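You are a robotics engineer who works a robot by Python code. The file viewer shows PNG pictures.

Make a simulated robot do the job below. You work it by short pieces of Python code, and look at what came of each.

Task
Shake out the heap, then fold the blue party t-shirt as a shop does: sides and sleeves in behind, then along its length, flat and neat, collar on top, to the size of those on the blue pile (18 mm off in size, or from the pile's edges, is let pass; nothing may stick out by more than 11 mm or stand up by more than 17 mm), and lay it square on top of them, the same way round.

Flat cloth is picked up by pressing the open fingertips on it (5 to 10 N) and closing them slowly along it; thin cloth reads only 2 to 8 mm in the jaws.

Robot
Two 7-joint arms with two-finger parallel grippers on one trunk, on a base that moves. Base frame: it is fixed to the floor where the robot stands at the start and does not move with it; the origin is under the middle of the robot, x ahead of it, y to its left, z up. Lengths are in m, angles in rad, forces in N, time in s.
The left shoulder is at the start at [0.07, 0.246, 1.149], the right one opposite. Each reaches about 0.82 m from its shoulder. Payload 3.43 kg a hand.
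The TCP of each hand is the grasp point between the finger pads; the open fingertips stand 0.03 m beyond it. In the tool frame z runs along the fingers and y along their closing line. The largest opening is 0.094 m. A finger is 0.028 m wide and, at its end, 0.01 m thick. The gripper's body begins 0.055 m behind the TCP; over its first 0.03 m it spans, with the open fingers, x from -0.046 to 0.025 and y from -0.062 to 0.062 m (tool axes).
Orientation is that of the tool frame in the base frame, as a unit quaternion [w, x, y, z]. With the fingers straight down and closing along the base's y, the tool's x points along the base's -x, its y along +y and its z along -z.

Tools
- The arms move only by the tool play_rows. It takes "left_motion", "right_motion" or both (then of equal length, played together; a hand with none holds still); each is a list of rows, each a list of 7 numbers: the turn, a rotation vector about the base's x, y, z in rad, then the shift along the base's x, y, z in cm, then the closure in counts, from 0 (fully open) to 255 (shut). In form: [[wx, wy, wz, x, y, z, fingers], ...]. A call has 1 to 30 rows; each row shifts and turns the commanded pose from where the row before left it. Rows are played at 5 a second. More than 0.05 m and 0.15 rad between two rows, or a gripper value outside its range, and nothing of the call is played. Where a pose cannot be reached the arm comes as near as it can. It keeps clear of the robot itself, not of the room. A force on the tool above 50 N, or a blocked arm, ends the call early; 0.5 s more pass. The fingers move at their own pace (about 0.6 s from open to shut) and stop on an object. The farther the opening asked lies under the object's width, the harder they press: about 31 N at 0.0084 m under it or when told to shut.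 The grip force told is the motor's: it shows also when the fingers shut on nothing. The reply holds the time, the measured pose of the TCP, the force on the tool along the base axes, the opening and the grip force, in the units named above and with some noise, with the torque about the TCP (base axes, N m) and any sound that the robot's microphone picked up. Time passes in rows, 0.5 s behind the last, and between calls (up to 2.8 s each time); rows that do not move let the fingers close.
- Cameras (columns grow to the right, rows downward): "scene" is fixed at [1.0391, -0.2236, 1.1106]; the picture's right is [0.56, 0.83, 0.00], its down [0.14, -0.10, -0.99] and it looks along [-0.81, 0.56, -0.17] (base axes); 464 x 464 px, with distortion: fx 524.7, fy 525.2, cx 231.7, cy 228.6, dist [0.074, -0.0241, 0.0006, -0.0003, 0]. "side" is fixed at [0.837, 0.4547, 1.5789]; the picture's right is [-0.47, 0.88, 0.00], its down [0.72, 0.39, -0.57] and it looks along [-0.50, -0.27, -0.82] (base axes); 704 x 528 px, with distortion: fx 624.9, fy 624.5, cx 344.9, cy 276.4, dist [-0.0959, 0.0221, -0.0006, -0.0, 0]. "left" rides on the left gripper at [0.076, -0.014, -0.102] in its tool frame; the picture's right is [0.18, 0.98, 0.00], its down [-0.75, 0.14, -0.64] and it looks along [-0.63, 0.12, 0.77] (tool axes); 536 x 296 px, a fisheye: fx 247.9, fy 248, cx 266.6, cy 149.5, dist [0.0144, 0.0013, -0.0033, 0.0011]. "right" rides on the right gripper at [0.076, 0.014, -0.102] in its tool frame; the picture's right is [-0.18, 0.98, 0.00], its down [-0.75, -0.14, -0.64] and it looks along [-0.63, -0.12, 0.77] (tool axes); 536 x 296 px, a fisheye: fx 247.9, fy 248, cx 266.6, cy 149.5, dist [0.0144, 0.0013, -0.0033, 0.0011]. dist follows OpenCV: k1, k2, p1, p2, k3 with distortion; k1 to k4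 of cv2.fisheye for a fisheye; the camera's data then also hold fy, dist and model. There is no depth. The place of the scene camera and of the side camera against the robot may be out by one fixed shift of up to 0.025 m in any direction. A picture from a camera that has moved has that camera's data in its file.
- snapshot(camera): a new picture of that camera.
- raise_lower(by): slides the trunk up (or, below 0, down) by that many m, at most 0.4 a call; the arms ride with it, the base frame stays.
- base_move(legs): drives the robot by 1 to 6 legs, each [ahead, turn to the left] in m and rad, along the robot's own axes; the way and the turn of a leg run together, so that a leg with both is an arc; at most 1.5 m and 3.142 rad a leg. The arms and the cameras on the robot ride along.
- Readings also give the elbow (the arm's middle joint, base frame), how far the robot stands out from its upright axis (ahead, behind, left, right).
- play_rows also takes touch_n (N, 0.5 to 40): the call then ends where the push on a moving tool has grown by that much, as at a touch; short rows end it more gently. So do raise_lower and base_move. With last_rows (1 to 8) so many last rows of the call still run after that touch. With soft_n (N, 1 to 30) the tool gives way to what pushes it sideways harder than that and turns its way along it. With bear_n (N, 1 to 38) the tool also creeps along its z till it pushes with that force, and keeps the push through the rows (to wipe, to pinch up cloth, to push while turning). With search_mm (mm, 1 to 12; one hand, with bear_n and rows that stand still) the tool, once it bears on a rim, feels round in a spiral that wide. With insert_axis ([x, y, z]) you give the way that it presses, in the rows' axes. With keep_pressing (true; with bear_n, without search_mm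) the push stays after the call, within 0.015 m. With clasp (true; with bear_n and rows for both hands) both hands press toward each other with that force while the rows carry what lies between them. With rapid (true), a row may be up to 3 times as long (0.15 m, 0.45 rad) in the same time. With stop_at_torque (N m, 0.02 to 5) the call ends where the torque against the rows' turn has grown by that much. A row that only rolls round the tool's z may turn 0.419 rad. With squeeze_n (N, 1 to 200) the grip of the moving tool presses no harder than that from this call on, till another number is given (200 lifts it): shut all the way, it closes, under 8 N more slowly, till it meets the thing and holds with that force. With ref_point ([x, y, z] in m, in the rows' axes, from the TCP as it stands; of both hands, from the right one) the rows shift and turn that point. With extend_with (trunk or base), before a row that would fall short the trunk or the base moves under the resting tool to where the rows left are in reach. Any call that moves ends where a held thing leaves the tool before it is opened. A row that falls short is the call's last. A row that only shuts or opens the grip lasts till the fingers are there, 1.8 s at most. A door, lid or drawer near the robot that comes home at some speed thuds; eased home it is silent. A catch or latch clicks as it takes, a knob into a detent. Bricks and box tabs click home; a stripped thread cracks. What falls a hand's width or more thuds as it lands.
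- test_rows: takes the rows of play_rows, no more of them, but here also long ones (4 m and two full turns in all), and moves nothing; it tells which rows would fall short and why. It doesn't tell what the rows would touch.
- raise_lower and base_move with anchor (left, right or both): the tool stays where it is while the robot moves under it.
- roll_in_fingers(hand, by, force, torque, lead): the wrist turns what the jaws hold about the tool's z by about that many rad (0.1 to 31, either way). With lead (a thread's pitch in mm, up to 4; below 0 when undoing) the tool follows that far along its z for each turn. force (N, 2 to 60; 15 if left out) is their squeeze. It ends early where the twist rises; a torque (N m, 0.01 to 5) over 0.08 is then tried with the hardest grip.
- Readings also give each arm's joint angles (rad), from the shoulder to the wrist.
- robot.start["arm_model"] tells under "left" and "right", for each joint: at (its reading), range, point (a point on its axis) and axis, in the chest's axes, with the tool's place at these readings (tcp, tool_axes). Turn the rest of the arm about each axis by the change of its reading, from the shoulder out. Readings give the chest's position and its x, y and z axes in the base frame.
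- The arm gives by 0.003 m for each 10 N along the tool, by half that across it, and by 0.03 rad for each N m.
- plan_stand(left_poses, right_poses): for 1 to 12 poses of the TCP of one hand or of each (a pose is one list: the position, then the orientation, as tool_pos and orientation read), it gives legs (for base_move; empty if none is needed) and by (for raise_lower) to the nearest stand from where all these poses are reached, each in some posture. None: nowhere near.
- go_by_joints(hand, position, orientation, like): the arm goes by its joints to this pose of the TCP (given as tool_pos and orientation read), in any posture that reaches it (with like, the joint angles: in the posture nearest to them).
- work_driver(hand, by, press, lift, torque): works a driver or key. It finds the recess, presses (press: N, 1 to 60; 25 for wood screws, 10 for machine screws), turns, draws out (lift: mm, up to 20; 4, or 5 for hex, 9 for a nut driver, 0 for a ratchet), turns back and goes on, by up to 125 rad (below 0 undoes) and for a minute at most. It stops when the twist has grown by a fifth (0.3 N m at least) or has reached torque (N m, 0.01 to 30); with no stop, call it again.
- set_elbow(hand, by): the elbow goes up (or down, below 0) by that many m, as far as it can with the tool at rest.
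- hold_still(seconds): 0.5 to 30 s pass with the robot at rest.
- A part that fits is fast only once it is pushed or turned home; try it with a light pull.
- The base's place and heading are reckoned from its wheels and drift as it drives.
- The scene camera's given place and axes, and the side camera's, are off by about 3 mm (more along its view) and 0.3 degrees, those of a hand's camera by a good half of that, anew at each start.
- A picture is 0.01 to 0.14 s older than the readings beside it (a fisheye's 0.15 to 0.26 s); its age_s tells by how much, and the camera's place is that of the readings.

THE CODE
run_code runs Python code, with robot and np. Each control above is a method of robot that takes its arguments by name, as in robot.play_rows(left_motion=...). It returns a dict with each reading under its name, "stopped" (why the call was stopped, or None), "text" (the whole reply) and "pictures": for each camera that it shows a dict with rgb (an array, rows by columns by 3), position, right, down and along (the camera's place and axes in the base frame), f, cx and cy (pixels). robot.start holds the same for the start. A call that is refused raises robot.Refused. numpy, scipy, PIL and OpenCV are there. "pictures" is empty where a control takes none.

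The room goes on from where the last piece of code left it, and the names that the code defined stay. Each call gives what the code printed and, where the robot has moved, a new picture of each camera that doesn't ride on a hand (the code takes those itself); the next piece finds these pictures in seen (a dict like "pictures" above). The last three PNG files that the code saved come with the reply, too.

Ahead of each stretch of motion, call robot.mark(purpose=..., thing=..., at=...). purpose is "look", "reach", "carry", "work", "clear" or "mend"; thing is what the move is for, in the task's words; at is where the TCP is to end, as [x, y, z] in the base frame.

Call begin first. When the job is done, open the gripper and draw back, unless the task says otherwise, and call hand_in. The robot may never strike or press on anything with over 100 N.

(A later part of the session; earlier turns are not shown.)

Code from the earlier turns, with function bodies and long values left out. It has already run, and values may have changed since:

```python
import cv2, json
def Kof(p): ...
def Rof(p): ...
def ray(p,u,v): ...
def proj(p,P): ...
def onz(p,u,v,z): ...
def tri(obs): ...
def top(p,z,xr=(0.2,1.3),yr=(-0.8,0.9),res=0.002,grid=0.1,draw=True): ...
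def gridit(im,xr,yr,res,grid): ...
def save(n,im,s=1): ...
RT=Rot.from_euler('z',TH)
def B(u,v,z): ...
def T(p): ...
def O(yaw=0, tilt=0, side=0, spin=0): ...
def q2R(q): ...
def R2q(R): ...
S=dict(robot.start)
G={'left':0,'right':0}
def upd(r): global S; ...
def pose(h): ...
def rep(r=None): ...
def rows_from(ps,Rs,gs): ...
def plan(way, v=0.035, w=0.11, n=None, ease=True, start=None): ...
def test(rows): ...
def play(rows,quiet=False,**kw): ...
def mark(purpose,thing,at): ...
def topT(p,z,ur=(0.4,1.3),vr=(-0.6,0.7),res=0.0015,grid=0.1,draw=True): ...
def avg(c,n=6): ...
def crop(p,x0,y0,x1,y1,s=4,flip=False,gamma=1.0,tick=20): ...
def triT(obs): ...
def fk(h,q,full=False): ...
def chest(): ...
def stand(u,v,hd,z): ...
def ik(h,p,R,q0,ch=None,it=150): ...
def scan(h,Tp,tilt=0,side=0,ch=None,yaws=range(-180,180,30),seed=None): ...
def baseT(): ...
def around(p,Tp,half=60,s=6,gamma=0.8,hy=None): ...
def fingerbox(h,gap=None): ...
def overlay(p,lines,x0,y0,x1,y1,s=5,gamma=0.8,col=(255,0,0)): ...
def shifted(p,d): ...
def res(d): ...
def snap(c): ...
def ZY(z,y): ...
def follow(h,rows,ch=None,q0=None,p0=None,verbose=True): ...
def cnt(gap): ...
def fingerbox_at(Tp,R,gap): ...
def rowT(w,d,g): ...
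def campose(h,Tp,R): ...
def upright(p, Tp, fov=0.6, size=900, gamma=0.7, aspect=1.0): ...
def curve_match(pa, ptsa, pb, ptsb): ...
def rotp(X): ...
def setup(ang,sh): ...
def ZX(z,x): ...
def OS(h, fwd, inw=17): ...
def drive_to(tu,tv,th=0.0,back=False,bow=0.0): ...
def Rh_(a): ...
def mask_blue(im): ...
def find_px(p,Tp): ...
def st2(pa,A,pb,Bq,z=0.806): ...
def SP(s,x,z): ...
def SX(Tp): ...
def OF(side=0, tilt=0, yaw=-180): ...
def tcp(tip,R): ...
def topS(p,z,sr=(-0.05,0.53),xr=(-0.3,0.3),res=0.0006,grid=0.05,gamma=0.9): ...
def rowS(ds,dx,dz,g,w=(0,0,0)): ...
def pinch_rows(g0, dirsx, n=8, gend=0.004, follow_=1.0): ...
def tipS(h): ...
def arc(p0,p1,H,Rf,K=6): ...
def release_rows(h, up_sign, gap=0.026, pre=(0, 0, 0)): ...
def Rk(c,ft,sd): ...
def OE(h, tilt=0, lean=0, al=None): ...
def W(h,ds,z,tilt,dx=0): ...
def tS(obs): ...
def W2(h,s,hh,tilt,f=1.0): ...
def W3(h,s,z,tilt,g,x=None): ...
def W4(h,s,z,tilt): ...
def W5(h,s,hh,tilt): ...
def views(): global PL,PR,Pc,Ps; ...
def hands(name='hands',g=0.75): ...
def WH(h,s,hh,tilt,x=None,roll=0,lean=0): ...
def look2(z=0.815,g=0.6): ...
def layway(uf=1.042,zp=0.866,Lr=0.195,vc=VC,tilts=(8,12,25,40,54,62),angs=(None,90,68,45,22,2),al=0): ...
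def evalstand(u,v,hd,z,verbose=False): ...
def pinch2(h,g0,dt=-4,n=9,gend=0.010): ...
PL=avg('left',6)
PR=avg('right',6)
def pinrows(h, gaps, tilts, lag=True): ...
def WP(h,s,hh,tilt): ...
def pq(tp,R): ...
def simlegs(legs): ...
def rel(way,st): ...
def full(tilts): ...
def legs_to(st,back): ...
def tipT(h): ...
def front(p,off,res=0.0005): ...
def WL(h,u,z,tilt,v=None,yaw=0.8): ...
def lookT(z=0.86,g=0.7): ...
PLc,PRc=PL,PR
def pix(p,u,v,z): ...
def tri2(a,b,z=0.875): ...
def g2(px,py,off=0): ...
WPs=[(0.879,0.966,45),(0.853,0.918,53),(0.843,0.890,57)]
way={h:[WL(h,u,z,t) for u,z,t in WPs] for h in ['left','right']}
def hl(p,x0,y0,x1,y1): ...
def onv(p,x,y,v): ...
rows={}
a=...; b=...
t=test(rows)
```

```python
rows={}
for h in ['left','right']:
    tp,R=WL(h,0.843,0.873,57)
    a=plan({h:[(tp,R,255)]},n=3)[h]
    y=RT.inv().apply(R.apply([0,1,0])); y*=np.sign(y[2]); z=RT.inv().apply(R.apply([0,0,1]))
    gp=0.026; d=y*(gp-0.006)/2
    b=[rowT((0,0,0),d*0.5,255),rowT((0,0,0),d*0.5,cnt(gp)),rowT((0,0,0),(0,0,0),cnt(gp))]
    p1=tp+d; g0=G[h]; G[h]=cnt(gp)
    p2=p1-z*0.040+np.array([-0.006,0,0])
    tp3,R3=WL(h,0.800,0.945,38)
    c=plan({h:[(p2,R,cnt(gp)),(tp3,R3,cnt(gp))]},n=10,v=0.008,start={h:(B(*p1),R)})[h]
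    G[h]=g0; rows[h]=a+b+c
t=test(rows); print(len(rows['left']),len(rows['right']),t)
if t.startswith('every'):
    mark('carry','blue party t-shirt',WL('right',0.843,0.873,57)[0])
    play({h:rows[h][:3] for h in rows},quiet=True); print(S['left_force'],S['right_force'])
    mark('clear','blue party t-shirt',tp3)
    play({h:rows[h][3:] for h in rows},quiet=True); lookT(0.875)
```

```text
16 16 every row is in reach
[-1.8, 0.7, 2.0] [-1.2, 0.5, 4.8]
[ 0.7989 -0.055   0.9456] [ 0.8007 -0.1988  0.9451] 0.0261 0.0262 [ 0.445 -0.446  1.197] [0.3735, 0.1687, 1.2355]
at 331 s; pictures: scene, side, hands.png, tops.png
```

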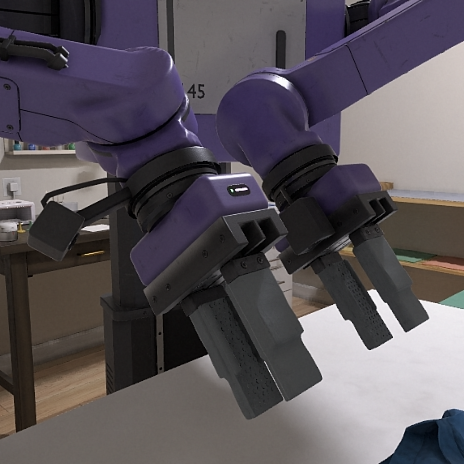

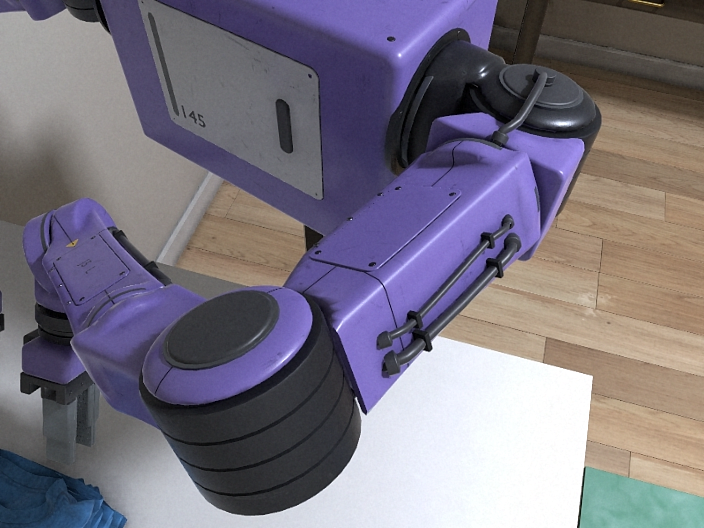

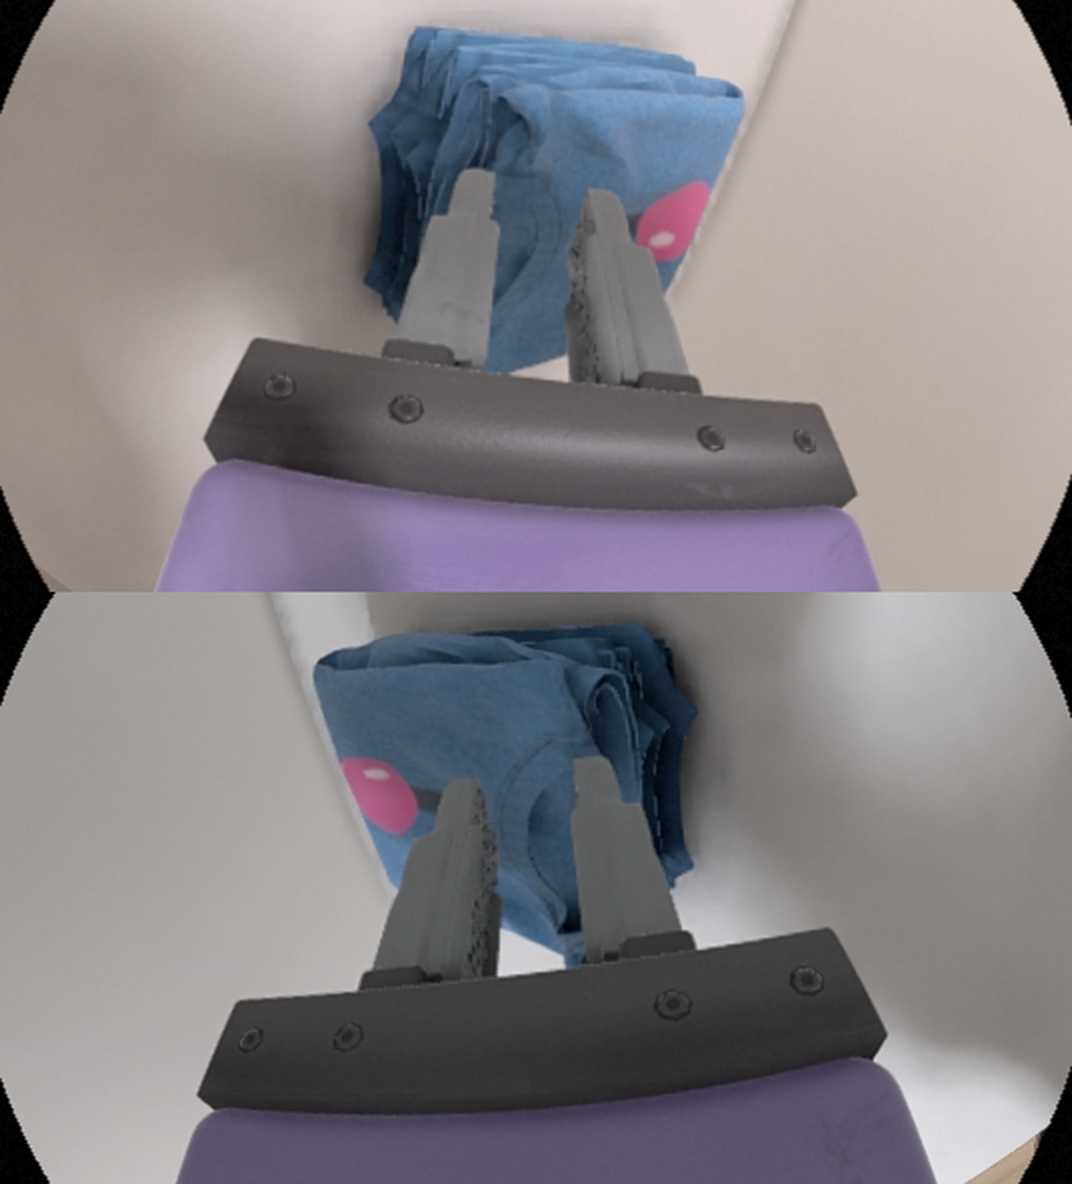

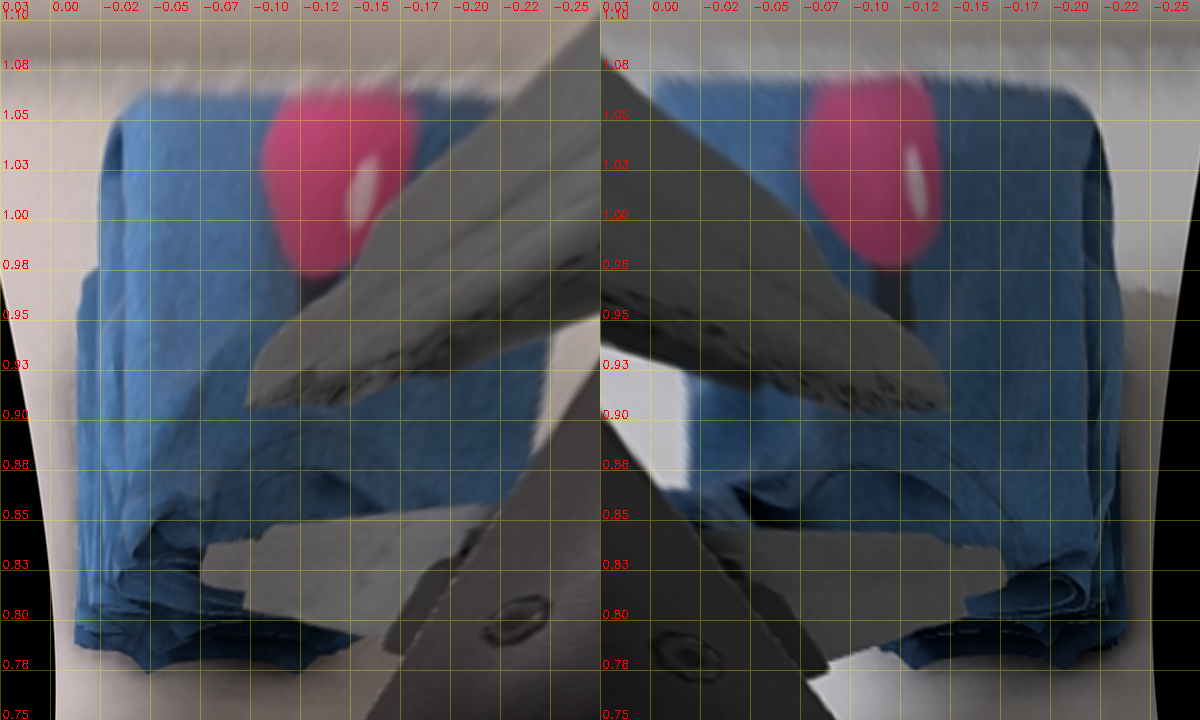

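```python
PL=avg('left',6); PR=avg('right',6); Ps=avg('side',6); Pc=avg('scene',6); PLe,PRe,Pse,Pce=PL,PR,Ps,Pc
save('pl',crop(PL,180,5,380,190,5.5,gamma=0.6,tick=10))
save('pr',crop(PR,150,5,360,195,5.5,gamma=0.55,tick=10))
save('fx',np.vstack([crop(Ps,0,440,140,528,8,gamma=0.5,tick=10),crop(Pc,352,394,464,464,10,gamma=0.5,tick=10)]))
```

```text
at 331 s; pictures: pl.png, pr.png, fx.png
```

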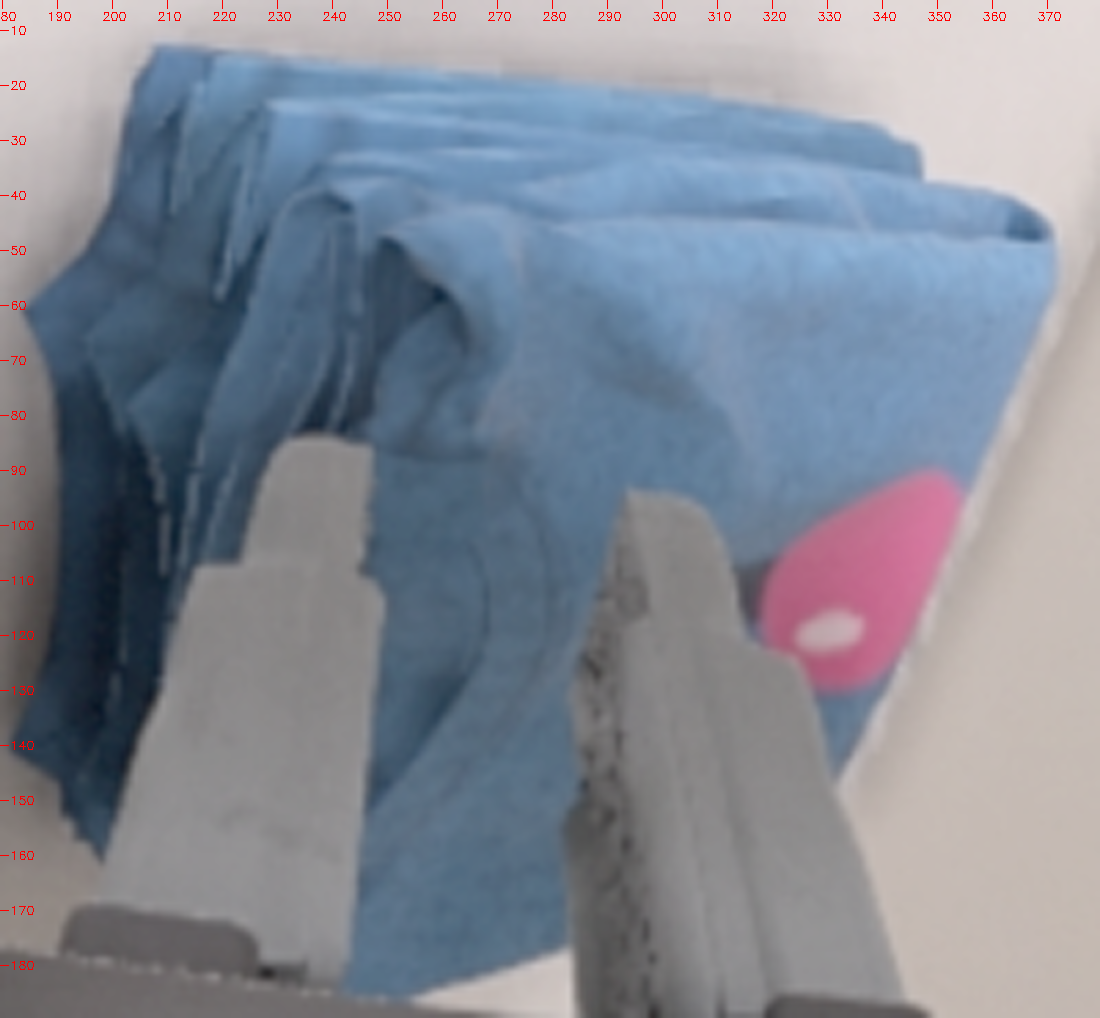

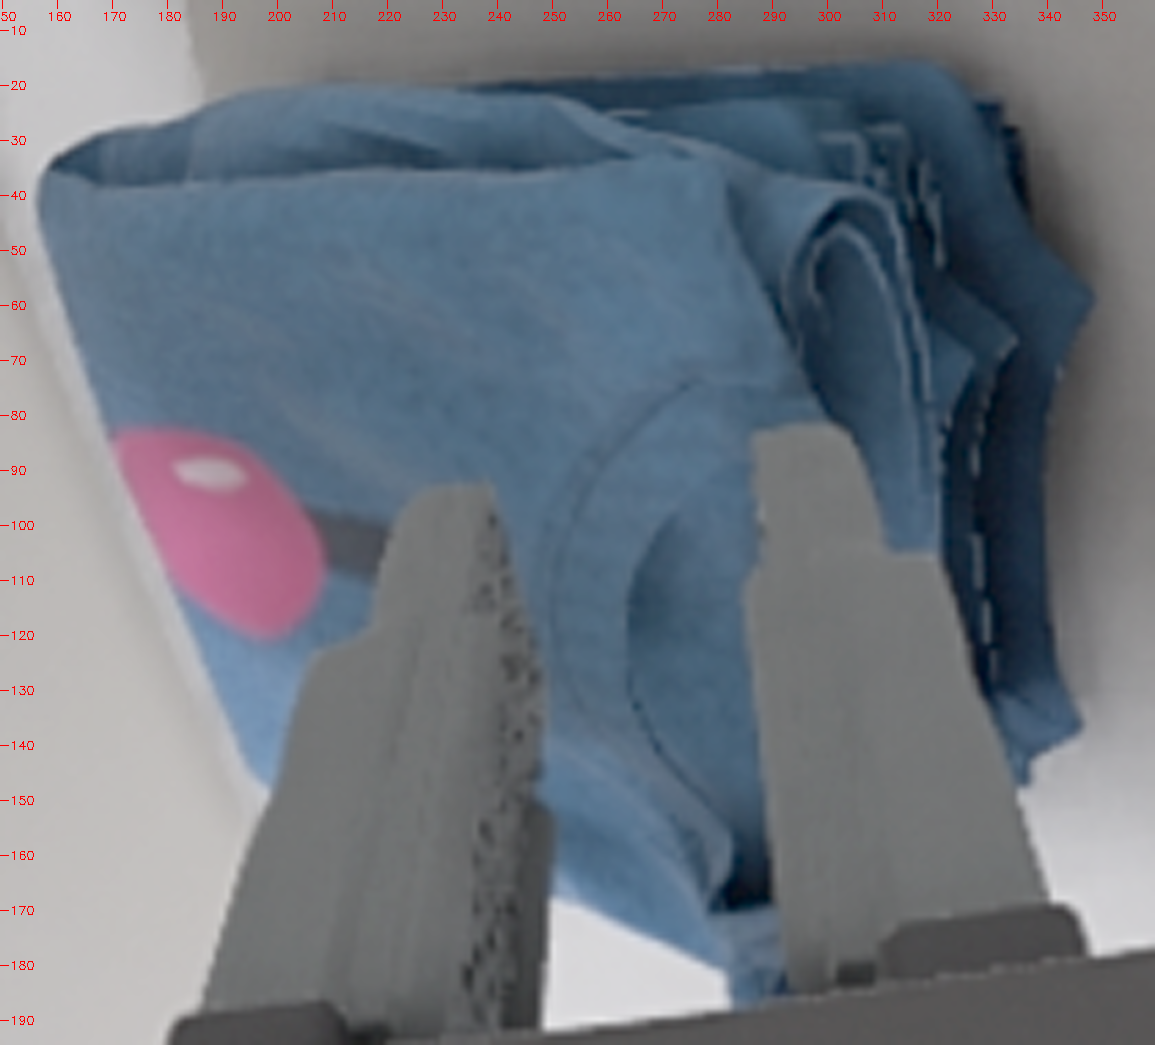

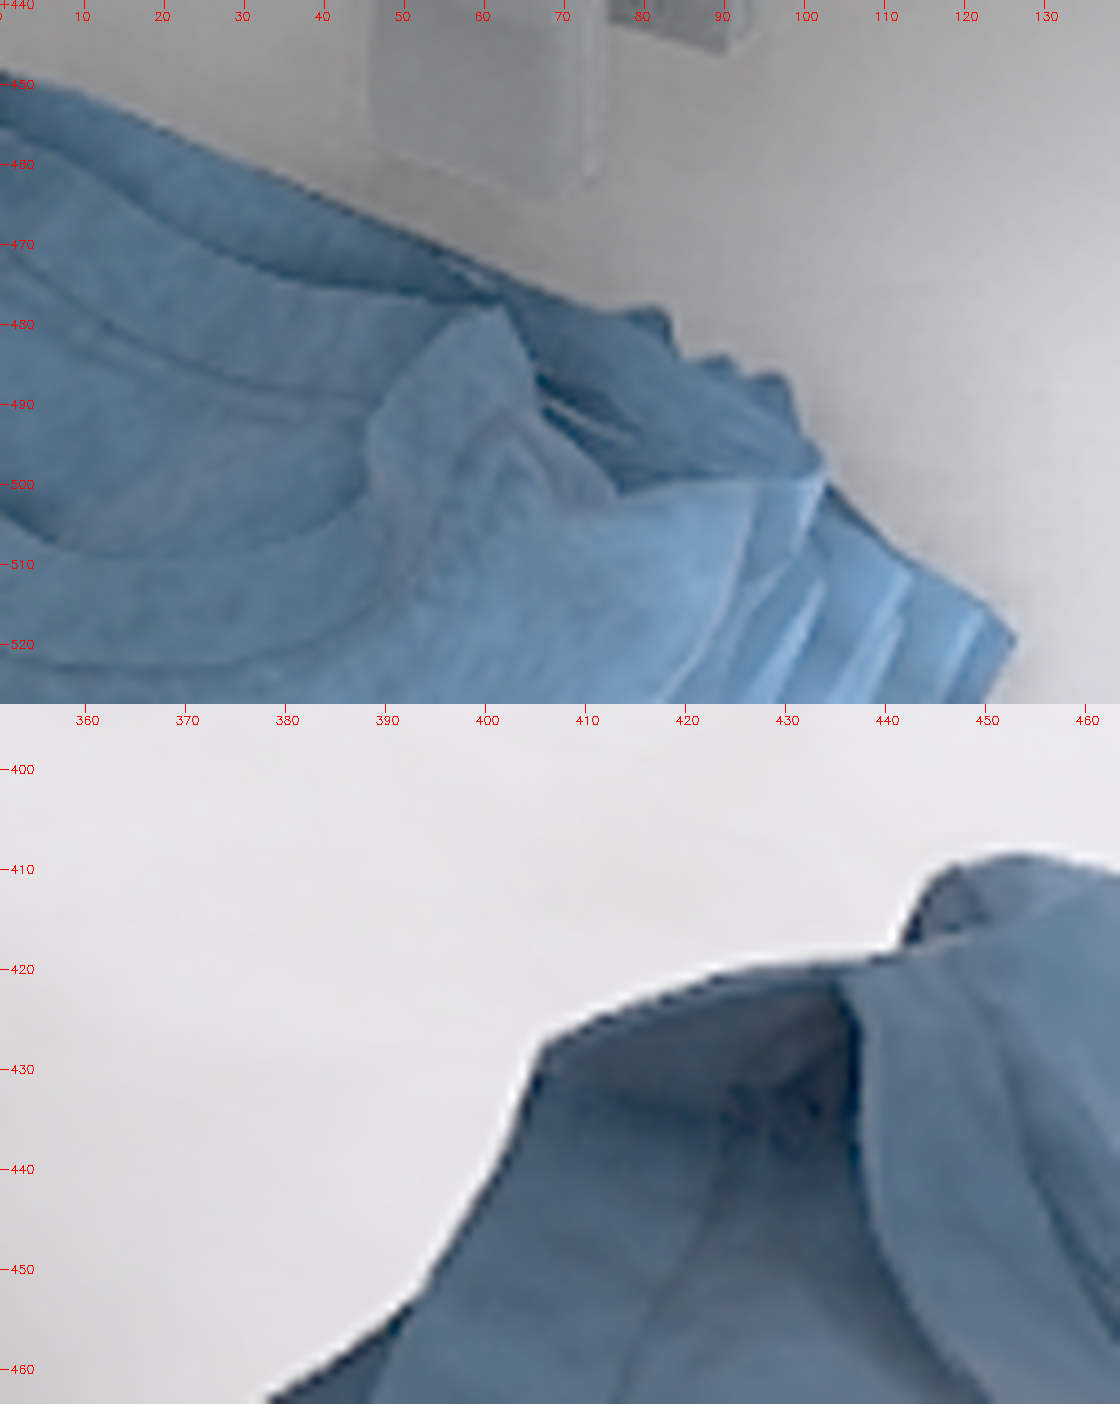

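```python
print('tipL',triT([(Ps,62,478),(Pc,406,428)]))
print('shoulder ridge',triT([(Ps,76,501),(Pc,452,409),(PL,262,58)]))
print('shoulder corner',triT([(Ps,93,500),(PL,249,48)]))
print('collar bottom',triT([(PL,279,115),(PR,250,112)]))
print('stem end',triT([(PL,317.5,113),(PR,209,104)]))
a=hl(PL,322,113,339,125); b=hl(PR,179,85,197,96); print('highlight',triT([(PL,*a),(PR,*b)]))
for v in (-0.03,-0.04): print('L top edge',v,[onv(PL,x,y,v).tolist() for x,y in [(369,48),(335,46),(300,44),(270,43)]])
for v in (-0.212,-0.22): print('R top edge',v,[onv(PR,x,y,v).tolist() for x,y in [(159,36),(185,38),(220,36),(250,36),(278,33)]])
for v in (-0.222,-0.228): print('R hem half edge',v,[onv(PR,x,y,v).tolist() for x,y in [(170,28),(205,21),(250,22),(305,38)]])
for z in (0.86,0.87): print('hem R',z,T(onz(PR,318,70,z)),T(onz(PR,320,105,z)),'hem L',T(onz(PL,226,55,z)),T(onz(PL,216,90,z)))
```

```text
tipL (array([ 0.8164, -0.081 ,  0.8867]), [0.0025, 0.0025])
shoulder ridge (array([ 0.8343, -0.0461,  0.8945]), [0.0041, 0.0031, 0.0031])
shoulder corner (array([ 0.8241, -0.0377,  0.8847]), [0.0001, 0.0001])
collar bottom (array([ 0.8951, -0.1249,  0.8736]), [0.0006, 0.0006])
stem end (array([ 0.9573, -0.1282,  0.8841]), [0.0009, 0.0009])
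highlight (array([ 0.9948, -0.1444,  0.8874]), [0.0014, 0.0014])
L top edge -0.03 [[1.0124, -0.03, 0.8905], [0.9241, -0.03, 0.896], [0.8697, -0.03, 0.8961], [0.8355, -0.03, 0.8954]]
L top edge -0.04 [[1.0767, -0.04, 0.8594], [0.9701, -0.04, 0.866], [0.9044, -0.04, 0.8662], [0.863, -0.04, 0.8653]]
R top edge -0.212 [[1.0998, -0.212, 0.8486], [0.9971, -0.212, 0.8642], [0.9322, -0.212, 0.8589], [0.8873, -0.212, 0.8572], [0.8613, -0.212, 0.844]]
R top edge -0.22 [[1.0523, -0.22, 0.872], [0.9622, -0.22, 0.8856], [0.9051, -0.22, 0.881], [0.8657, -0.22, 0.8795], [0.8429, -0.22, 0.8679]]
R hem half edge -0.222 [[1.0665, -0.222, 0.8425], [1.0014, -0.222, 0.822], [0.9015, -0.222, 0.8382], [0.8075, -0.222, 0.8816]]
R hem half edge -0.228 [[1.0281, -0.228, 0.8638], [0.97, -0.228, 0.8455], [0.8809, -0.228, 0.86], [0.797, -0.228, 0.8987]]
hem R 0.86 [ 0.81036439 -0.18532147  0.86      ] [ 0.81023739 -0.14816806  0.86      ] hem L [ 0.81949564 -0.05254453  0.86      ] [ 0.8138714  -0.08702058  0.86      ]
hem R 0.87 [ 0.80479939 -0.19044409  0.87      ] [ 0.80467943 -0.15535018  0.87      ] hem L [ 0.81303001 -0.04861956  0.87      ] [ 0.80771806 -0.08118133  0.87      ]
at 331 s; pictures: none, as the robot has not moved
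```

```python
way={h:[WL(h,0.895,0.975,10)+(250,)] for h in ['left','right']}
rows=plan(way,v=0.02)
t=test(rows); print(len(rows['left']),t)
if t.startswith('every'):
    mark('reach','blue party t-shirt',way['right'][-1][0])
    play(rows,quiet=True); lookT(0.878)
    PLf,PRf=avg('left',10),avg('right',10)
```

```text
8 every row is in reach
[ 0.8941 -0.052   0.9746] [ 0.8971 -0.1974  0.9756] 0.0036 0.0027 [ 0.581 -0.381  1.233] [0.3736, 0.169, 1.2349]
at 334 s; pictures: scene, side, hands.png, tops.png
```

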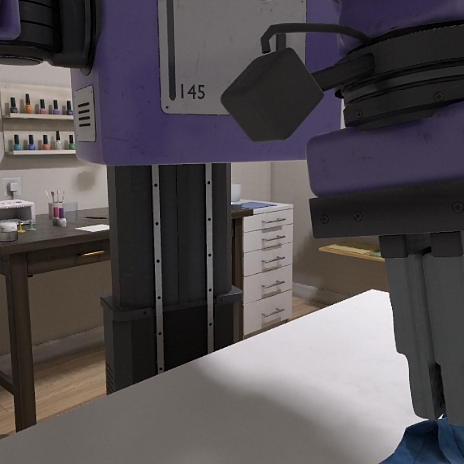

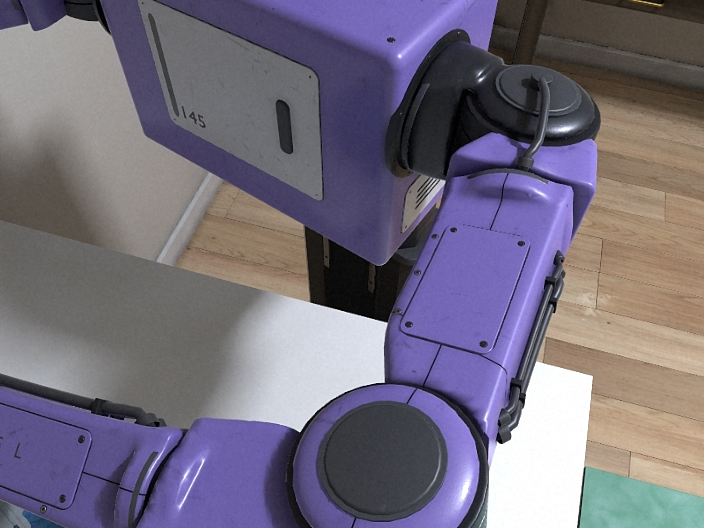

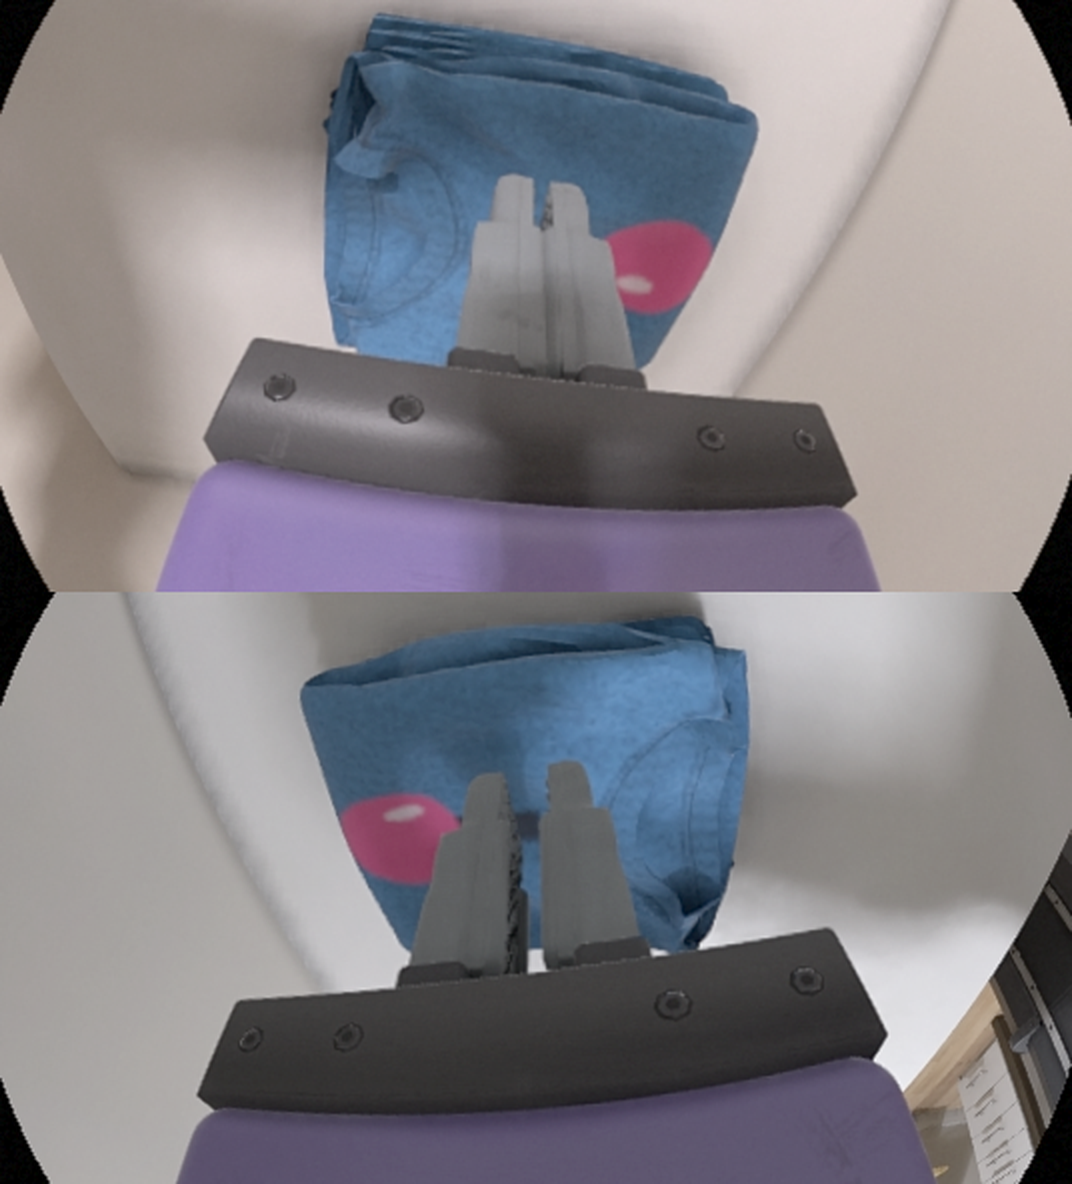

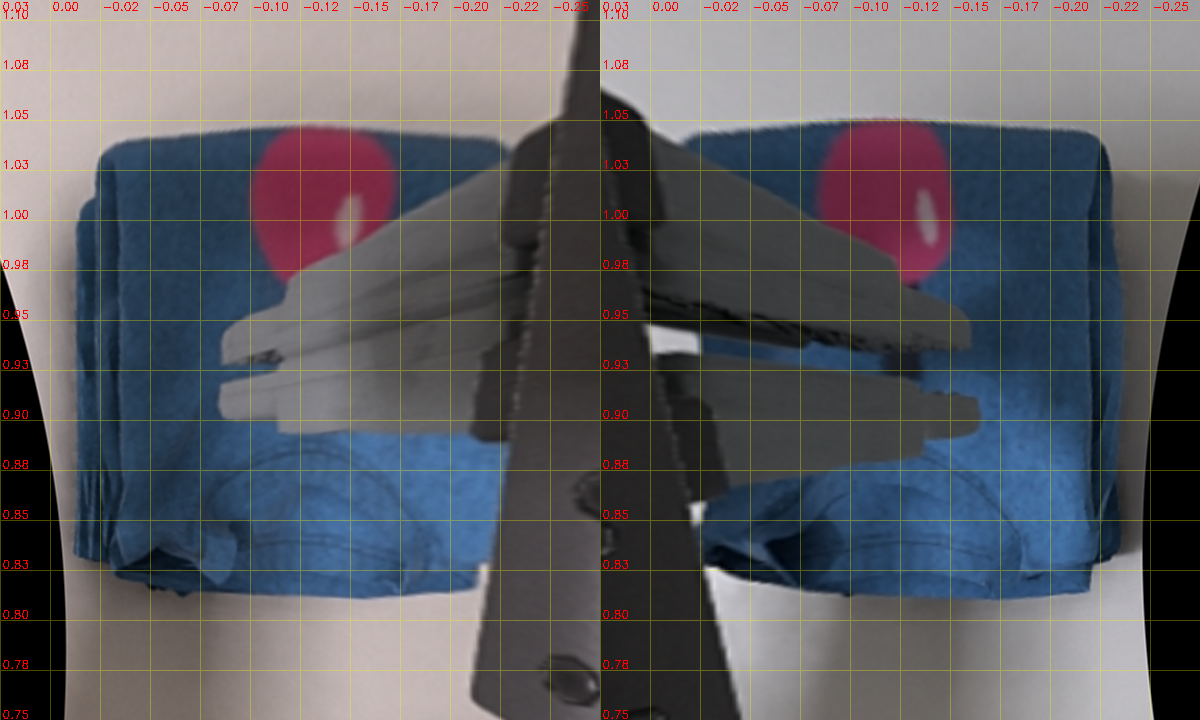

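```python
from scipy import ndimage as ndi
RES=0.001; UR=(0.79,1.065); VR=(-0.245,-0.005)
us=UR[1]-RES*np.arange(int((UR[1]-UR[0])/RES)); vs=VR[1]-RES*np.arange(int((VR[1]-VR[0])/RES))
UU,VV=np.meshgrid(us,vs,indexing='ij')
def clothmask(p):
    c=p['rgb'].astype(float)+1; r,g,b=c[...,0],c[...,1],c[...,2]
    m=((b/r>1.35)&(g/r>1.15))|((r/g>1.5))|((r/g>1.15)&(r>150)&(b>g*1.05))
    return ndi.binary_erosion(ndi.binary_closing(m,iterations=1),iterations=2)
def warp(p,z,im):
    Pw=np.stack([UU,VV,np.broadcast_to(z,UU.shape)],-1)@RT.as_matrix().T
    uv=proj(p,Pw).astype(np.float32); return cv2.remap(im,uv[...,0],uv[...,1],cv2.INTER_LINEAR)
def sweep(pics,pairs,zs=np.arange(0.855,0.905,0.001),sig=5):
    L=[np.log(p['rgb'].astype(np.float32).sum(-1)+10) for p in pics]; M=[clothmask(p).astype(np.float32) for p in pics]
    gb=lambda a,s: cv2.GaussianBlur(a,(0,0),s)
    C=[]
    for z in zs:
        W=[];K=[]
        for p,l,m in zip(pics,L,M):
            k=(warp(p,z,m)>0.99).astype(np.float32); w=warp(p,z,l)
            w=(gb(w*k,0.9)/(gb(k,0.9)+1e-3)-gb(w*k,3.5)/(gb(k,3.5)+1e-3))*k; w=np.clip(w,-0.03,0.03); W.append(w);K.append(k)
        num=0;den=0
        for i,j in pairs:
            k=K[i]*K[j]; wk=gb(k,sig)
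            n=gb(W[i]*W[j]*k,sig)/np.sqrt(gb(W[i]**2*k,sig)*gb(W[j]**2*k,sig)+1e-14)
            num=num+n*wk; den=den+wk
        C.append(num/(den+0.15))
    C=np.array(C); return zs[C.argmax(0)],C.max(0),C
def showH(H,Q,p,name='H',thr=0.35):
    im=cv2.applyColorMap(np.clip((H-0.86)/0.04*255,0,255).astype(np.uint8),cv2.COLORMAP_TURBO)[...,::-1].copy(); im[Q<thr]=40
    im=cv2.resize(im,None,fx=3,fy=3,interpolation=cv2.INTER_NEAREST)
    for i in range(10,len(us),16):
        for j in range(12,len(vs),20):
            if Q[i,j]>thr: cv2.putText(im,'%d'%round((H[i,j]-0.8)*1000),(j*3-10,i*3+4),0,0.42,(0,0,0),1)
    for u in np.arange(0.8,1.06,0.025): cv2.putText(im,'%.3f'%u,(0,int((UR[1]-u)/RES*3)+4),0,0.35,(255,255,255),1)
    for v in np.arange(-0.225,-0.01,0.025): cv2.putText(im,'%.3f'%v,(int((VR[1]-v)/RES*3)-18,10),0,0.35,(255,255,255),1)
    return im
H,Q,C=sweep([PLf,PRf,PLe,PRe],[(0,1),(0,2),(1,3)])
H1,Q1,_=sweep([PLf,PRf],[(0,1)])
save('H',np.hstack([showH(H,Q,PLf,thr=0.3),showH(H1,Q1,PLf)]))
save('z',np.hstack([crop(PLf,150,10,240,180,6,gamma=0.65,tick=10),crop(PRf,290,10,390,180,6,gamma=0.55,tick=10)]))
```

```text
at 334 s; pictures: H.png, z.png
```

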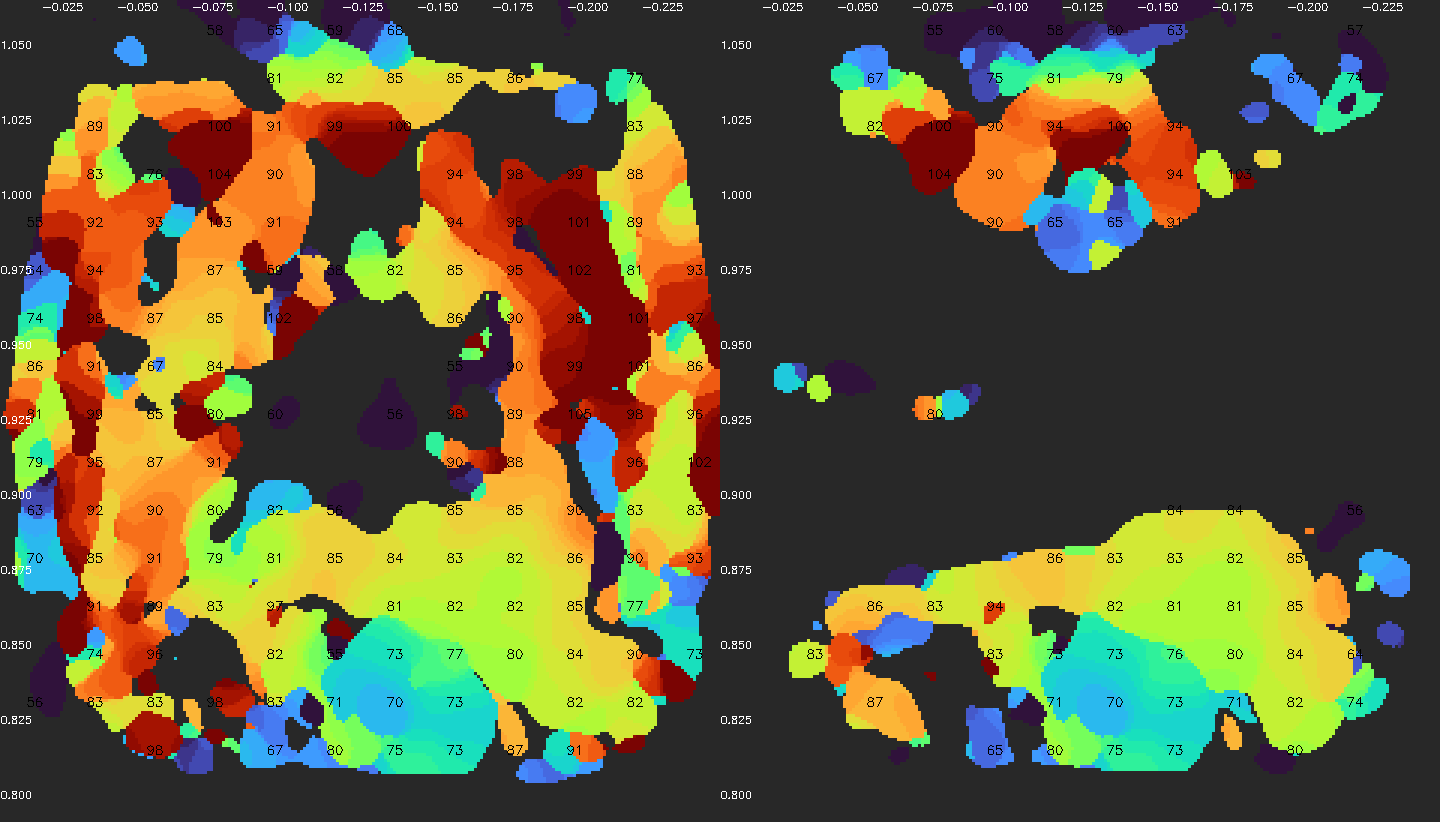

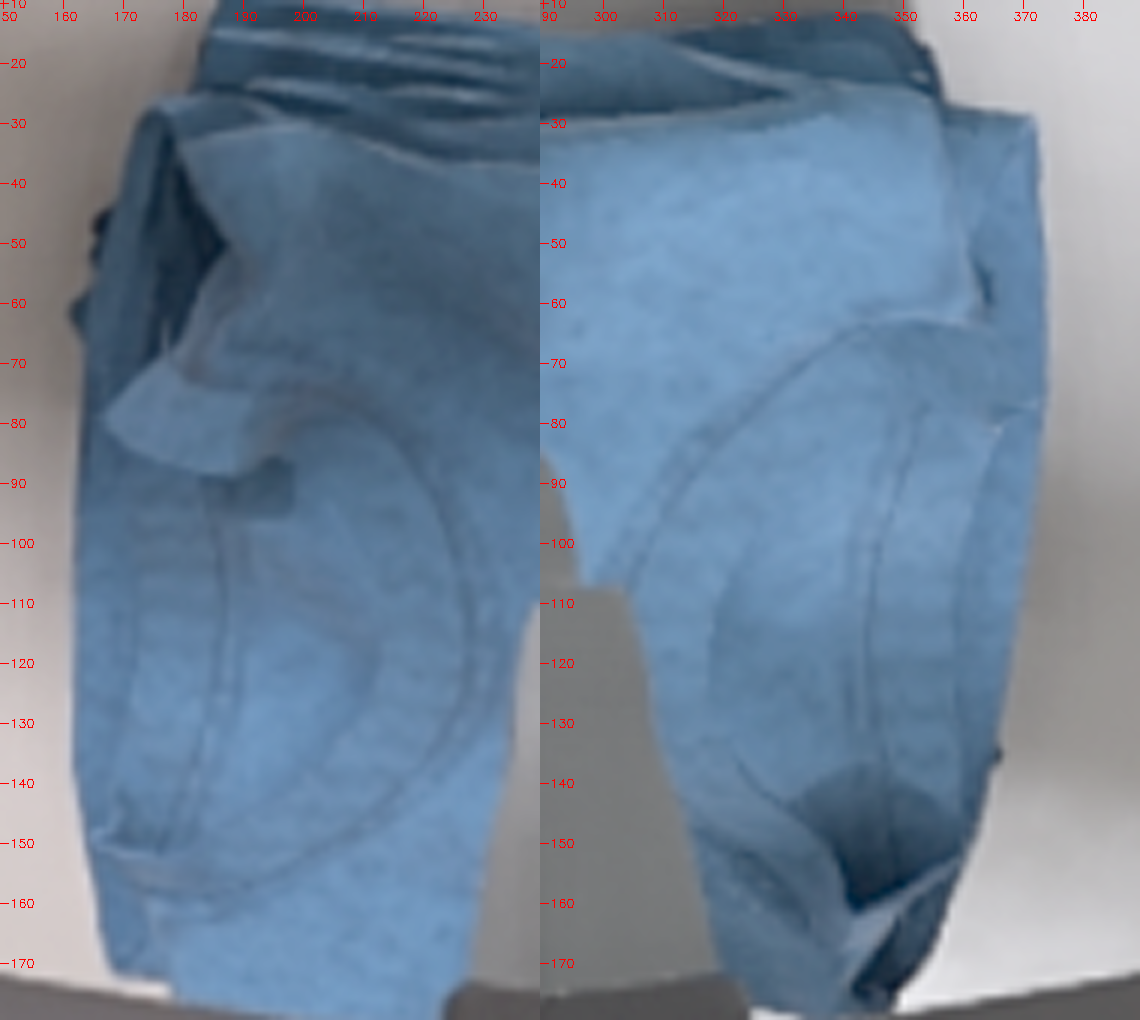

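```python
def WQ(h,u,v,z,tilt,g=None,lean=0):
    R=OE(h,tilt,lean,1.0); return (tcp(np.array([u,v,z]),R),R,g)
VP={'left':-0.047,'right':-0.204}
for tilt in (0,4,8,12):
    way={h:[WQ(h,0.995,VP[h],0.93,tilt,cnt(0.04)),WQ(h,1.0,VP[h],0.85,tilt,cnt(0.04))] for h in VP}
    print(tilt,test(plan(way,v=0.02))[:300])
```

```text
0 right hand would fall short: row 11 (row 11: the arm is stretched; short by 0.019 m and 0.0 rad; the last pose is in reach with the trunk moved by -0.05 m; with extend_with the robot looks for a place from which the rows are in reach)
4 every row is in reach
8 every row is in reach
12 every row is in reach
at 334 s; pictures: scene, side
```

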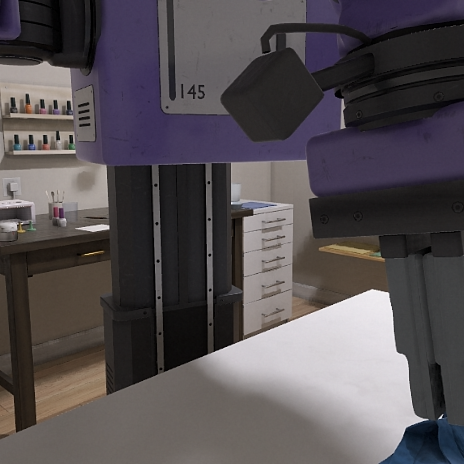

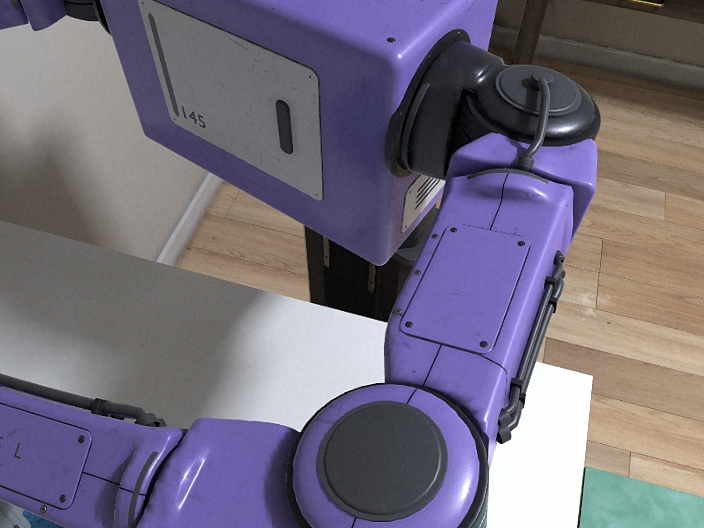

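```python
way={h:[WQ(h,0.97,VP[h],0.955,7,cnt(0.03)),WQ(h,1.0,VP[h],0.925,6,cnt(0.04))] for h in VP}
rows=plan(way,v=0.02); t=test(rows); print(t)
if t.startswith('every'):
    mark('work','blue party t-shirt',WQ('right',1.0,VP['right'],0.86,6)[0])
    play(rows,quiet=True); lookT(0.885)
    PLg,PRg=avg('left',10),avg('right',10)
    H,Q,C=sweep([PLf,PRf,PLg,PRg],[(0,1),(0,2),(1,3),(2,3)],zs=np.arange(0.86,0.912,0.001))
    H1,Q1,_=sweep([PLf,PRf,PLg,PRg],[(0,2),(1,3)],zs=np.arange(0.86,0.912,0.001))
    save('H',np.hstack([showH(H,Q,PLf,thr=0.3),showH(H1,Q1,PLf)]))
```

```text
every row is in reach
[ 1.0002 -0.0473  0.9247] [ 0.9995 -0.2037  0.9245] 0.0411 0.0387 [ 0.654 -0.276  1.203] [0.3738, 0.1691, 1.2358]
at 336 s; pictures: scene, side, hands.png, tops.png, H.png
```

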